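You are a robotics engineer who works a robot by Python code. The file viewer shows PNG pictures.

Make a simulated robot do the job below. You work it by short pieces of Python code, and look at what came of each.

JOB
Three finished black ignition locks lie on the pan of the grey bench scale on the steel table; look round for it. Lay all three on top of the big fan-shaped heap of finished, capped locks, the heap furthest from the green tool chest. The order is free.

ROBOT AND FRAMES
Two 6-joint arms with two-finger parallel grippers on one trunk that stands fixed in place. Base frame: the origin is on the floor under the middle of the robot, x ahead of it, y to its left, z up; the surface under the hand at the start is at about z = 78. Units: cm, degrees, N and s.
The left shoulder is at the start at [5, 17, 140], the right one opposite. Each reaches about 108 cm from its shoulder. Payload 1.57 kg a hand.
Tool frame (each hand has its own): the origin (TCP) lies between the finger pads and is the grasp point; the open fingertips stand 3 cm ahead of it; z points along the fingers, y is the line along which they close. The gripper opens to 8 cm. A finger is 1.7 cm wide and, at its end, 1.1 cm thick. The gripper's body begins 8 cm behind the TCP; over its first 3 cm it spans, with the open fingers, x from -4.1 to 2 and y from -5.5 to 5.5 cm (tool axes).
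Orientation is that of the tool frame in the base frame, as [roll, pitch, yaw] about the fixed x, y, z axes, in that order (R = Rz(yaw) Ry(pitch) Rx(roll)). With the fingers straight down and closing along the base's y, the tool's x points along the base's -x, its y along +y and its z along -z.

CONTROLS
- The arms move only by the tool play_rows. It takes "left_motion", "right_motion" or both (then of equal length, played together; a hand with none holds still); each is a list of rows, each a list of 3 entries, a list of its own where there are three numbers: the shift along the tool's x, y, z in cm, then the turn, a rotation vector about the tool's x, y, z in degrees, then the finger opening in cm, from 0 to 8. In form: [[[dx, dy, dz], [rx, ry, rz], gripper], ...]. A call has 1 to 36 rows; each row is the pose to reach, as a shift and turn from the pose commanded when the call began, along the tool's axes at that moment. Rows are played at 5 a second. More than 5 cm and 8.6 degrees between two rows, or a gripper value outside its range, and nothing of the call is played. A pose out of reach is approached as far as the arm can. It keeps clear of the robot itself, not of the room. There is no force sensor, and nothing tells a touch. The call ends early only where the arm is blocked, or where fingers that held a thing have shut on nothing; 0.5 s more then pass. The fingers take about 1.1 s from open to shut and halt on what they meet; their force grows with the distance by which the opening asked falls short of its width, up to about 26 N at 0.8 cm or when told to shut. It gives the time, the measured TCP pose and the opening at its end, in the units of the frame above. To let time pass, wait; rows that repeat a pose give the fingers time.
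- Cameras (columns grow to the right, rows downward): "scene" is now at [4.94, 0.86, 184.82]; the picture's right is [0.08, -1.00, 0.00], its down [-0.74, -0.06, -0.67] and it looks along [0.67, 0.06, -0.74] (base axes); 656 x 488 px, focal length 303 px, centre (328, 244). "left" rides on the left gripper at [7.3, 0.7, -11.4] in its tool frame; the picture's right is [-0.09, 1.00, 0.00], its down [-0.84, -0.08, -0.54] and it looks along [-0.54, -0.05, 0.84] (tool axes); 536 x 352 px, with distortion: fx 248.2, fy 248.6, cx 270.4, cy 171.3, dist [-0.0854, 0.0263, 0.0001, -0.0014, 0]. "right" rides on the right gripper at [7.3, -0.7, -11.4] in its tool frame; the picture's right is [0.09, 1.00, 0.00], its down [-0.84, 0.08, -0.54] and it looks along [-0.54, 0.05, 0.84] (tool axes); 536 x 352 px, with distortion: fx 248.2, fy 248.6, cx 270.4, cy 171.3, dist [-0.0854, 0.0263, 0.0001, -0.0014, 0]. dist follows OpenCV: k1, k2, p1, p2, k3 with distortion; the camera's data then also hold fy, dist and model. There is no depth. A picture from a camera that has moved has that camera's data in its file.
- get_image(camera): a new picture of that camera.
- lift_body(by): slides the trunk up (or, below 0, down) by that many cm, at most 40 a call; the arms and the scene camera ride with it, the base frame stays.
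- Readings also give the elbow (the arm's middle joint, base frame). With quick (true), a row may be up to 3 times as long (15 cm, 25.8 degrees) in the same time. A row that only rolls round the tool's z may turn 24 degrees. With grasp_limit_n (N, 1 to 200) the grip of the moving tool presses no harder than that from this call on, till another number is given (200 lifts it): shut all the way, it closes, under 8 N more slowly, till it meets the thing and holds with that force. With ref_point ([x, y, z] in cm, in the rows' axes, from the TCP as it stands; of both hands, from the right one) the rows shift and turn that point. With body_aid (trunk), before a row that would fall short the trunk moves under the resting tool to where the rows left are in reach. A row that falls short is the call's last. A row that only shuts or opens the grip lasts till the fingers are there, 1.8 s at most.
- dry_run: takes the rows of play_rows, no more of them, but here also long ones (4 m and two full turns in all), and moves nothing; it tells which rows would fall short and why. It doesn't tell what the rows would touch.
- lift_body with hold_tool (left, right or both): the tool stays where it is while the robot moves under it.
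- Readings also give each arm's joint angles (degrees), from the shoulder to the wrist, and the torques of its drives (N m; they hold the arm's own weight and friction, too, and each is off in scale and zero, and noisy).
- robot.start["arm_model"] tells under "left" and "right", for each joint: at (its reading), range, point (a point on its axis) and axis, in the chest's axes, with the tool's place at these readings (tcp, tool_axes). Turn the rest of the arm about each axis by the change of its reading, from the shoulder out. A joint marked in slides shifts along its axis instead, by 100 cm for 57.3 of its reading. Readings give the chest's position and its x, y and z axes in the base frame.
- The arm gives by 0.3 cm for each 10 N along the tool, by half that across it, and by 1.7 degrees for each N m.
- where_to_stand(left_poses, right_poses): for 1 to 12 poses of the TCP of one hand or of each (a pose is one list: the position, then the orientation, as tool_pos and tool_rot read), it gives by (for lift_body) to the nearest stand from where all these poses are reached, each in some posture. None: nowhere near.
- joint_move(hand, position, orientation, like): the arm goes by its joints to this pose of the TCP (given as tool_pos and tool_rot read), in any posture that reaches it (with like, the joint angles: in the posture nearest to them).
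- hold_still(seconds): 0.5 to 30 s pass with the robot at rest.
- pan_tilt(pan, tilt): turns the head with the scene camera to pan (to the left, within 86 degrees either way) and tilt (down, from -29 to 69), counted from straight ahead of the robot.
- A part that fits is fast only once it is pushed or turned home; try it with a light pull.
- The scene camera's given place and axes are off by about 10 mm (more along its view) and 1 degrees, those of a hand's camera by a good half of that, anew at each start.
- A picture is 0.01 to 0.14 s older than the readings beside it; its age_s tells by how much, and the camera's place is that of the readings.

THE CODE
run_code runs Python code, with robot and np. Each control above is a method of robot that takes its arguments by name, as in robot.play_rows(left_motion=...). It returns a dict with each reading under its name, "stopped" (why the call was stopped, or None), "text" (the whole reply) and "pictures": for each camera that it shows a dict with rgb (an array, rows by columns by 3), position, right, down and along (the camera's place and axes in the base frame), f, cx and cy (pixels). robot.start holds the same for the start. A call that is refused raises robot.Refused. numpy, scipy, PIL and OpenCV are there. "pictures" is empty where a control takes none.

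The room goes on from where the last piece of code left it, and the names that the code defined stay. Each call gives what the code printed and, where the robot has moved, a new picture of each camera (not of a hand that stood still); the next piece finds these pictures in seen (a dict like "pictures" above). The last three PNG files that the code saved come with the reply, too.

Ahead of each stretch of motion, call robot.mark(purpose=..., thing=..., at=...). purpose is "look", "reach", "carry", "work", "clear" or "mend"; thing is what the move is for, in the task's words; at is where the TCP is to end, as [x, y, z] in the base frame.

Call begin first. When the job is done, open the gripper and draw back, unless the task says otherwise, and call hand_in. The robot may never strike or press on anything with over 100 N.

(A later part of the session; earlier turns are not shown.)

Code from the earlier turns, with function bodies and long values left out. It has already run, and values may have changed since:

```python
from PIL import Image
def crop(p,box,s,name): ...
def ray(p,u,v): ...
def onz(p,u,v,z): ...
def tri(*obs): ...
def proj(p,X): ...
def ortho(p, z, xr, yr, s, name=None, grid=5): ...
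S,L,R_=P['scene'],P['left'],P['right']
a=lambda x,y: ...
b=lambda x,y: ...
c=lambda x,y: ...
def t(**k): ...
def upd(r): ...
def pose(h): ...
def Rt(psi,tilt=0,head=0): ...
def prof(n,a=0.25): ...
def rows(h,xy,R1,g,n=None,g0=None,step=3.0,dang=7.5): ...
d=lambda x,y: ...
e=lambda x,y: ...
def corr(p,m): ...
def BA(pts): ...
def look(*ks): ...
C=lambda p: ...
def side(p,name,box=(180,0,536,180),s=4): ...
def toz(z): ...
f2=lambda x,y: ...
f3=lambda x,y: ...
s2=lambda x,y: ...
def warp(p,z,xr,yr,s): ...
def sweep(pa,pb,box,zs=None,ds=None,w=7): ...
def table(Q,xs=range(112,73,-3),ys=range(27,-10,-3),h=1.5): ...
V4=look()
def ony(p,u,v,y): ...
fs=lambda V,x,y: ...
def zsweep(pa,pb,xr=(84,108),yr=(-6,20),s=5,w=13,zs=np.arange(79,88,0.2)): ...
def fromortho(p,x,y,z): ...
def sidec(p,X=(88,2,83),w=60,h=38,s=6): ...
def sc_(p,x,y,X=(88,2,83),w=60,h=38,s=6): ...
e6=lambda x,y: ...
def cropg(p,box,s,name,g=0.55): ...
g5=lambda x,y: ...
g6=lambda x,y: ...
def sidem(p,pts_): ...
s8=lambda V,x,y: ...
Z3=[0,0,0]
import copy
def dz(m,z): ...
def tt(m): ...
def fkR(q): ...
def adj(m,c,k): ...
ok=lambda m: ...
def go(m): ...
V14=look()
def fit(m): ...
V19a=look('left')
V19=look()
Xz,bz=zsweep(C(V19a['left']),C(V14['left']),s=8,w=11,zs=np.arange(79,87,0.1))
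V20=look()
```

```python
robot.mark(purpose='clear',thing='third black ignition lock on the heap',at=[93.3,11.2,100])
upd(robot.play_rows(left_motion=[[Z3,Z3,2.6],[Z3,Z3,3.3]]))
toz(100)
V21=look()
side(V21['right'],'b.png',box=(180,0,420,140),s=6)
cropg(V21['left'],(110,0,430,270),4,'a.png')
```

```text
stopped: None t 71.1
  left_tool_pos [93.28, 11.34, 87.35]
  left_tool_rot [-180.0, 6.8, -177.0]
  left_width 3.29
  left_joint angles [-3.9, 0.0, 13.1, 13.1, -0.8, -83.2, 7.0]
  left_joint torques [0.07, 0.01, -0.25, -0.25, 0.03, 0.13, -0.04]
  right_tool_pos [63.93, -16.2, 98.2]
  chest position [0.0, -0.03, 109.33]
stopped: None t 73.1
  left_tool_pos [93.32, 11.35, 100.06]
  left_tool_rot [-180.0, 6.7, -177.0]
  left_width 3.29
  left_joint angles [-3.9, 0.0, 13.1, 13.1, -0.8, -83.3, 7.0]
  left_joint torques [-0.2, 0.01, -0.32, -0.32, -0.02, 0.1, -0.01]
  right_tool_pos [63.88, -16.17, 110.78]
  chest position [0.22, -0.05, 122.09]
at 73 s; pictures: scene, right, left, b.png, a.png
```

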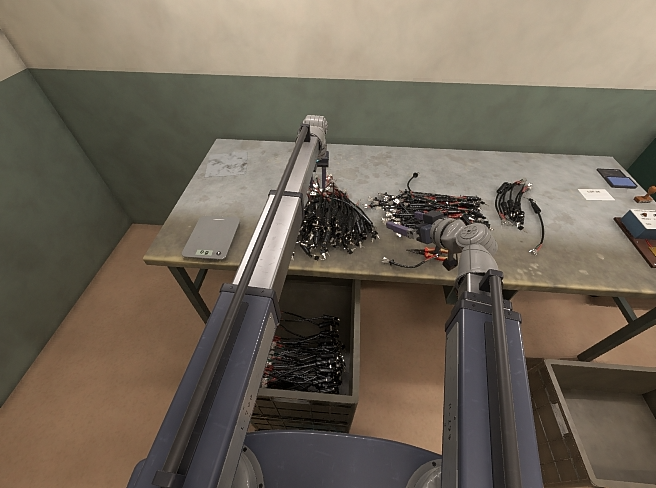

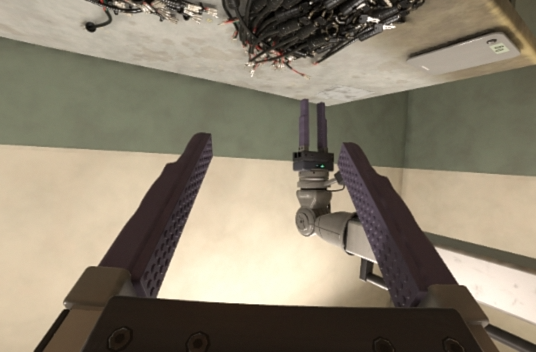

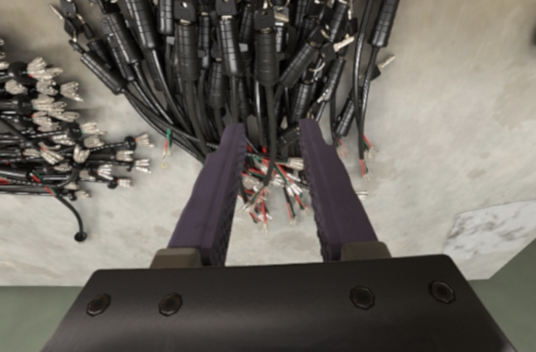

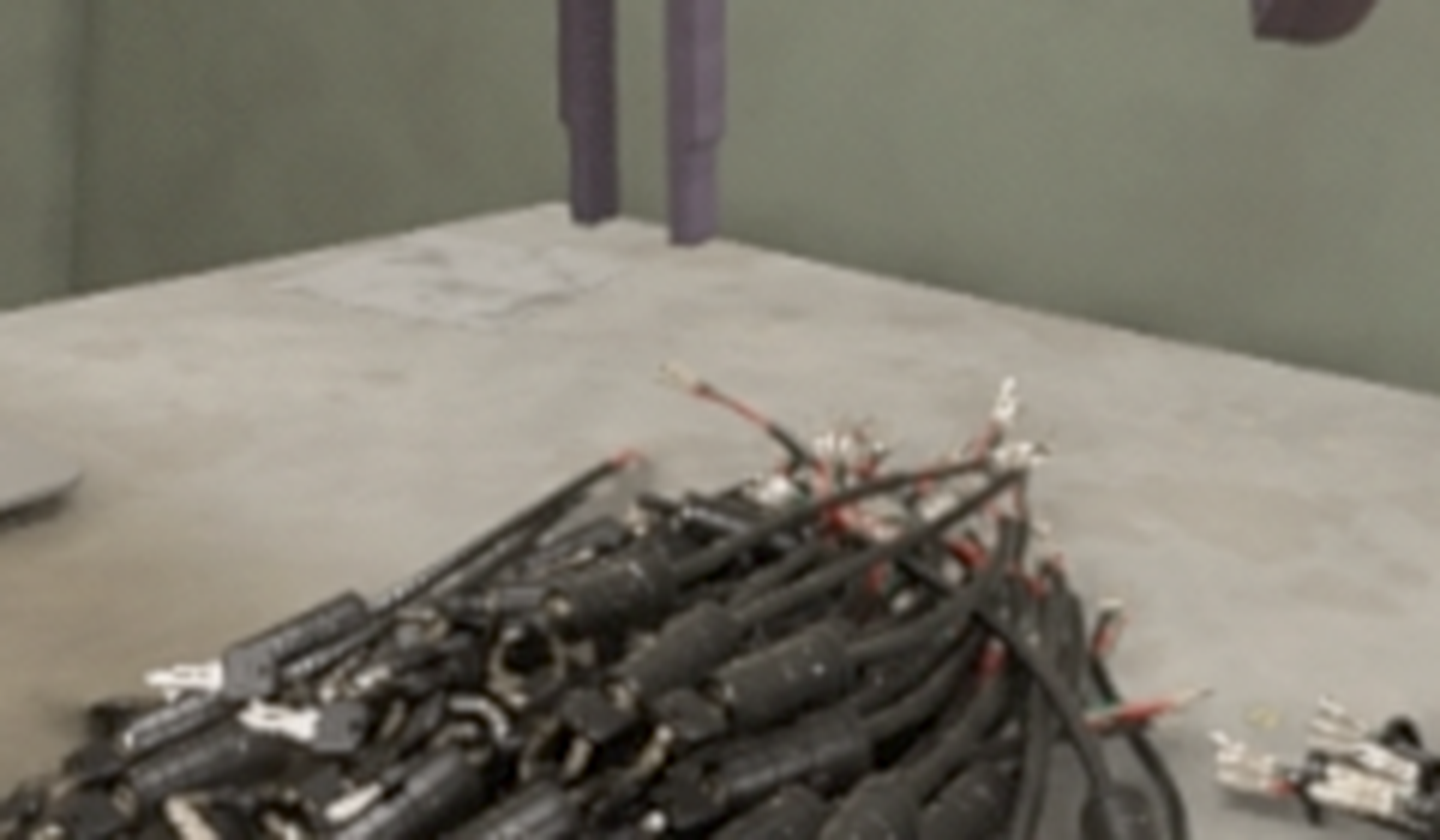

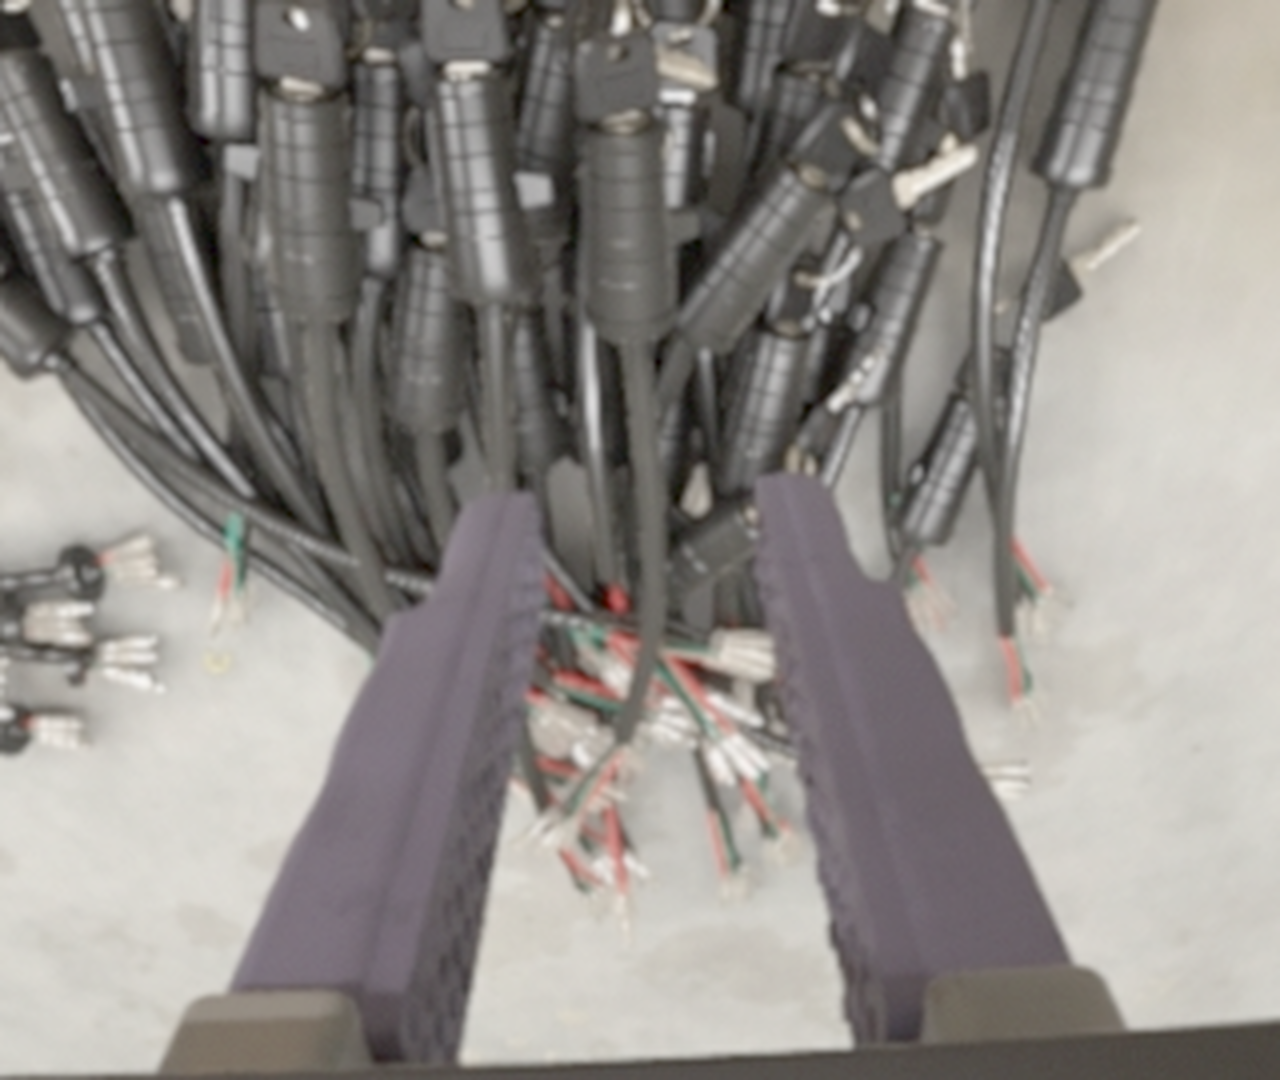

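```python
robot.mark(purpose='clear',thing='the fan-shaped heap',at=[76,19,100])
upd(robot.play_rows(left_motion=fit(rows('left',(76,19),Rt(3,6.8,3),8,g0=3.3,step=2.8))))
V22=look()
A1=ortho(C(V4['scene']),81,(66,126),(-22,32),13);A2=ortho(C(V22['scene']),81,(66,126),(-22,32),13)
Image.fromarray(np.hstack([A1,A2])).save('a.png')
A1=ortho(C(R_),83,(68,124),(-15,30),15);A2=ortho(C(V22['left']),83,(68,124),(-15,30),15)
Image.fromarray(np.hstack([A1,A2])).save('b.png')
side(V22['right'],'c.png',box=(180,0,536,140),s=4)
```

```text
0 -0.2 0.25 | 5 -0.13 0.32 | 9 -0.15 0.3 | stopped: None t 75.7
  left_tool_pos [76.01, 18.98, 100.14]
  left_tool_rot [180.0, 7.2, -177.0]
  left_width 7.9
  left_joint angles [1.6, 0.0, 8.1, 8.1, -0.1, -82.8, 1.5]
  left_joint torques [-0.54, 0.0, 0.31, 0.38, -0.03, 0.02, 0.02]
  right_tool_pos [63.9, -16.16, 110.82]
  chest position [0.19, -0.04, 122.09]
at 76 s; pictures: scene, left, a.png, b.png, c.png
```

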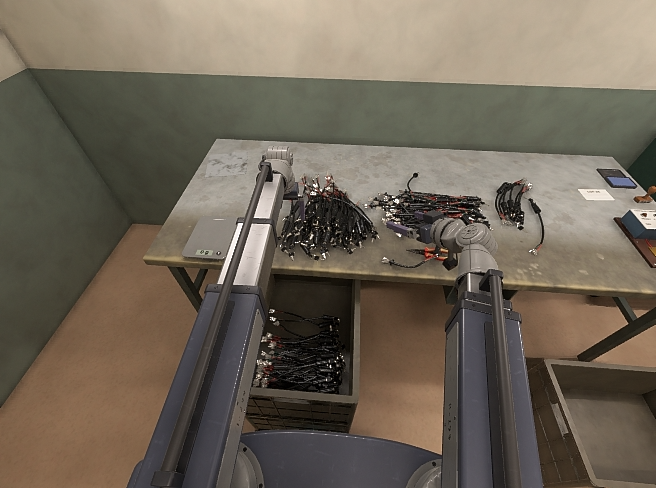

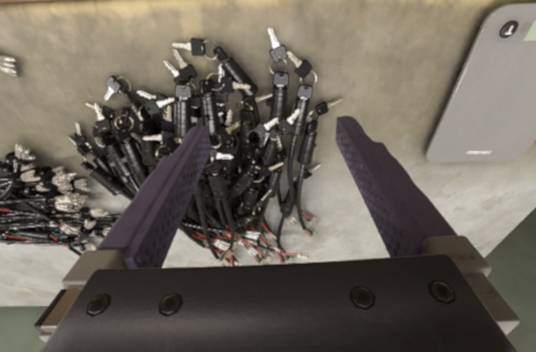

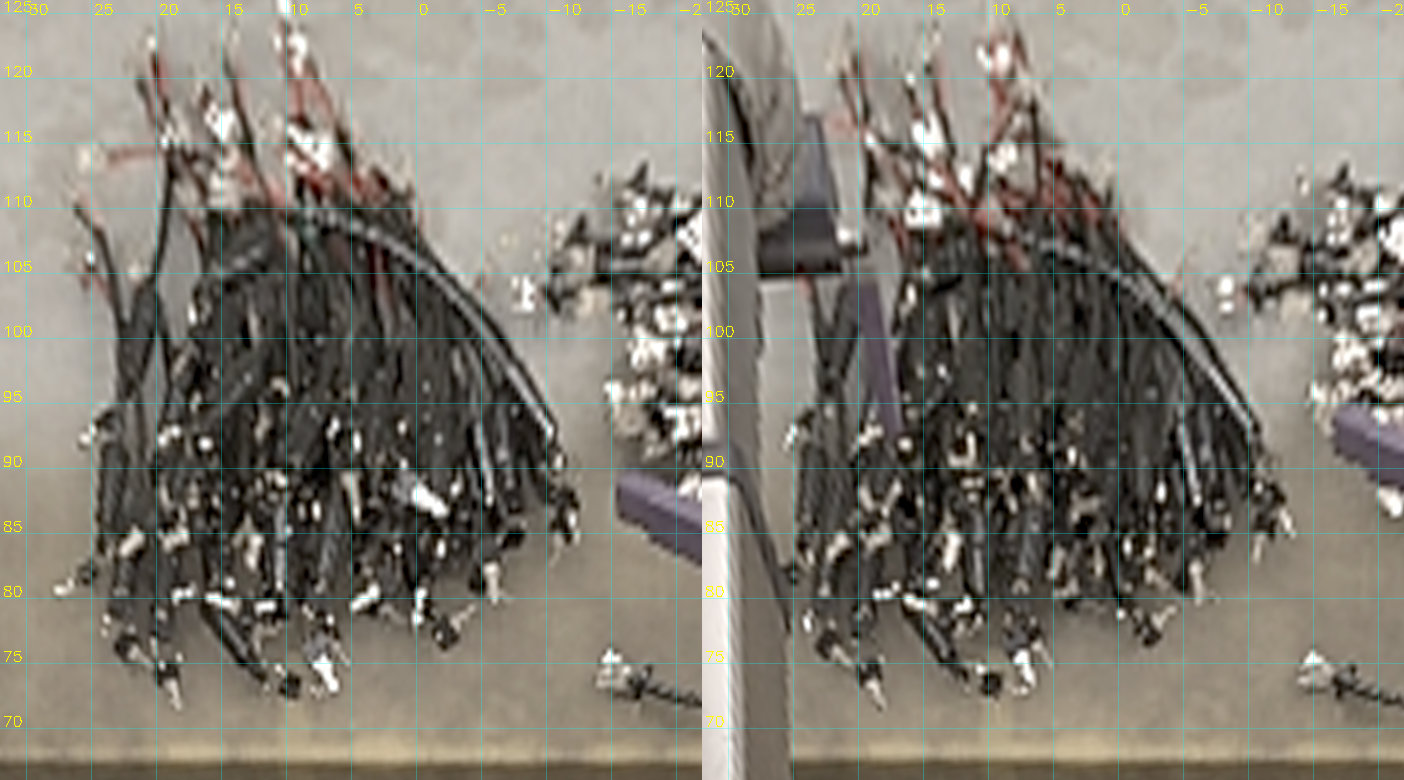

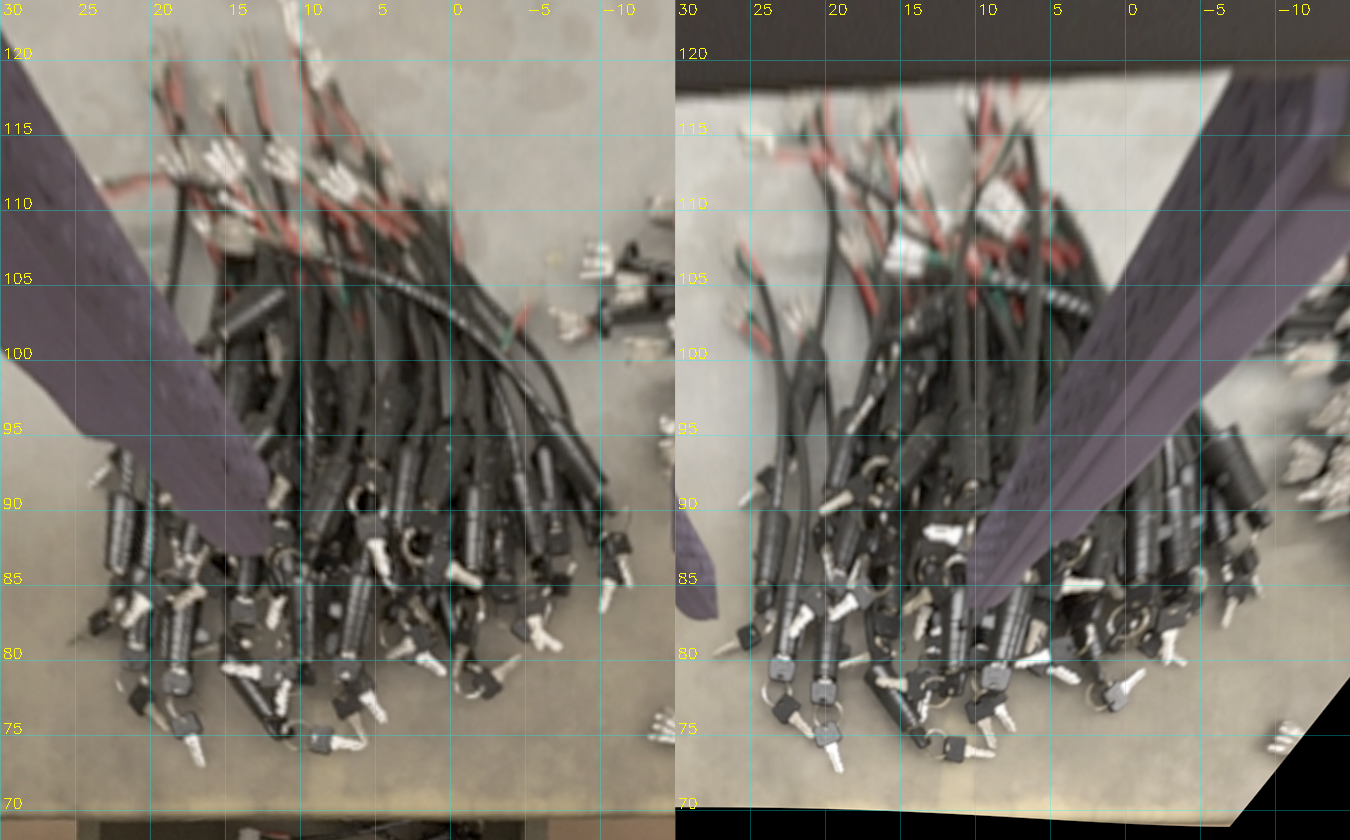

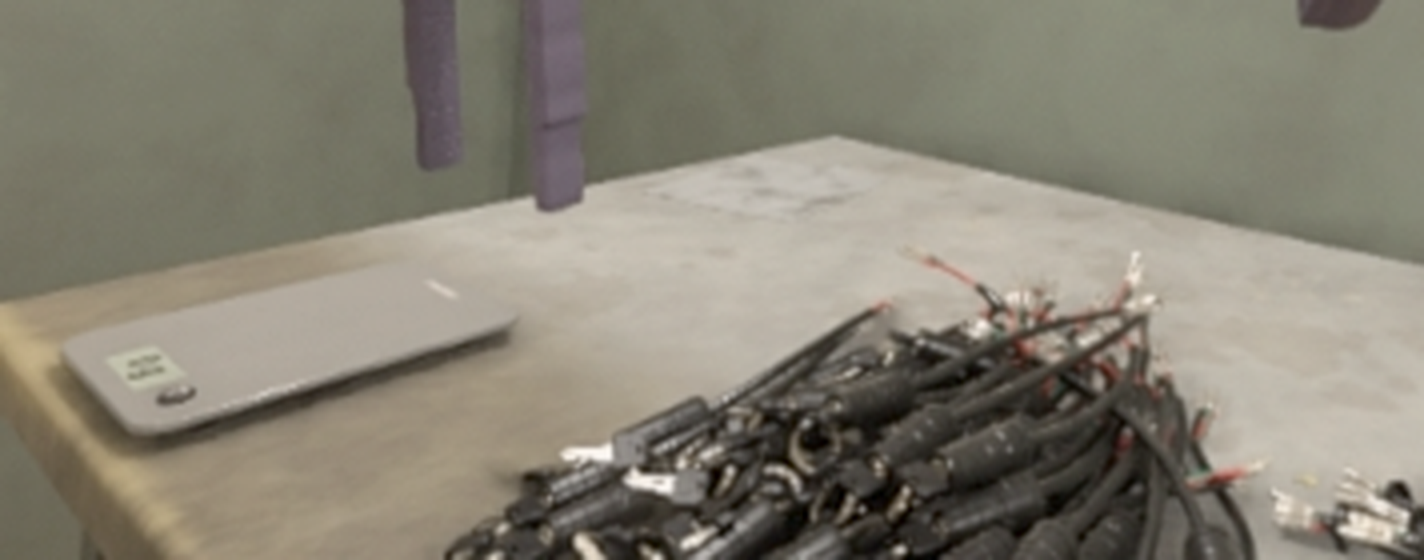

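Request:
hand_in()

```text
Handed in.
```

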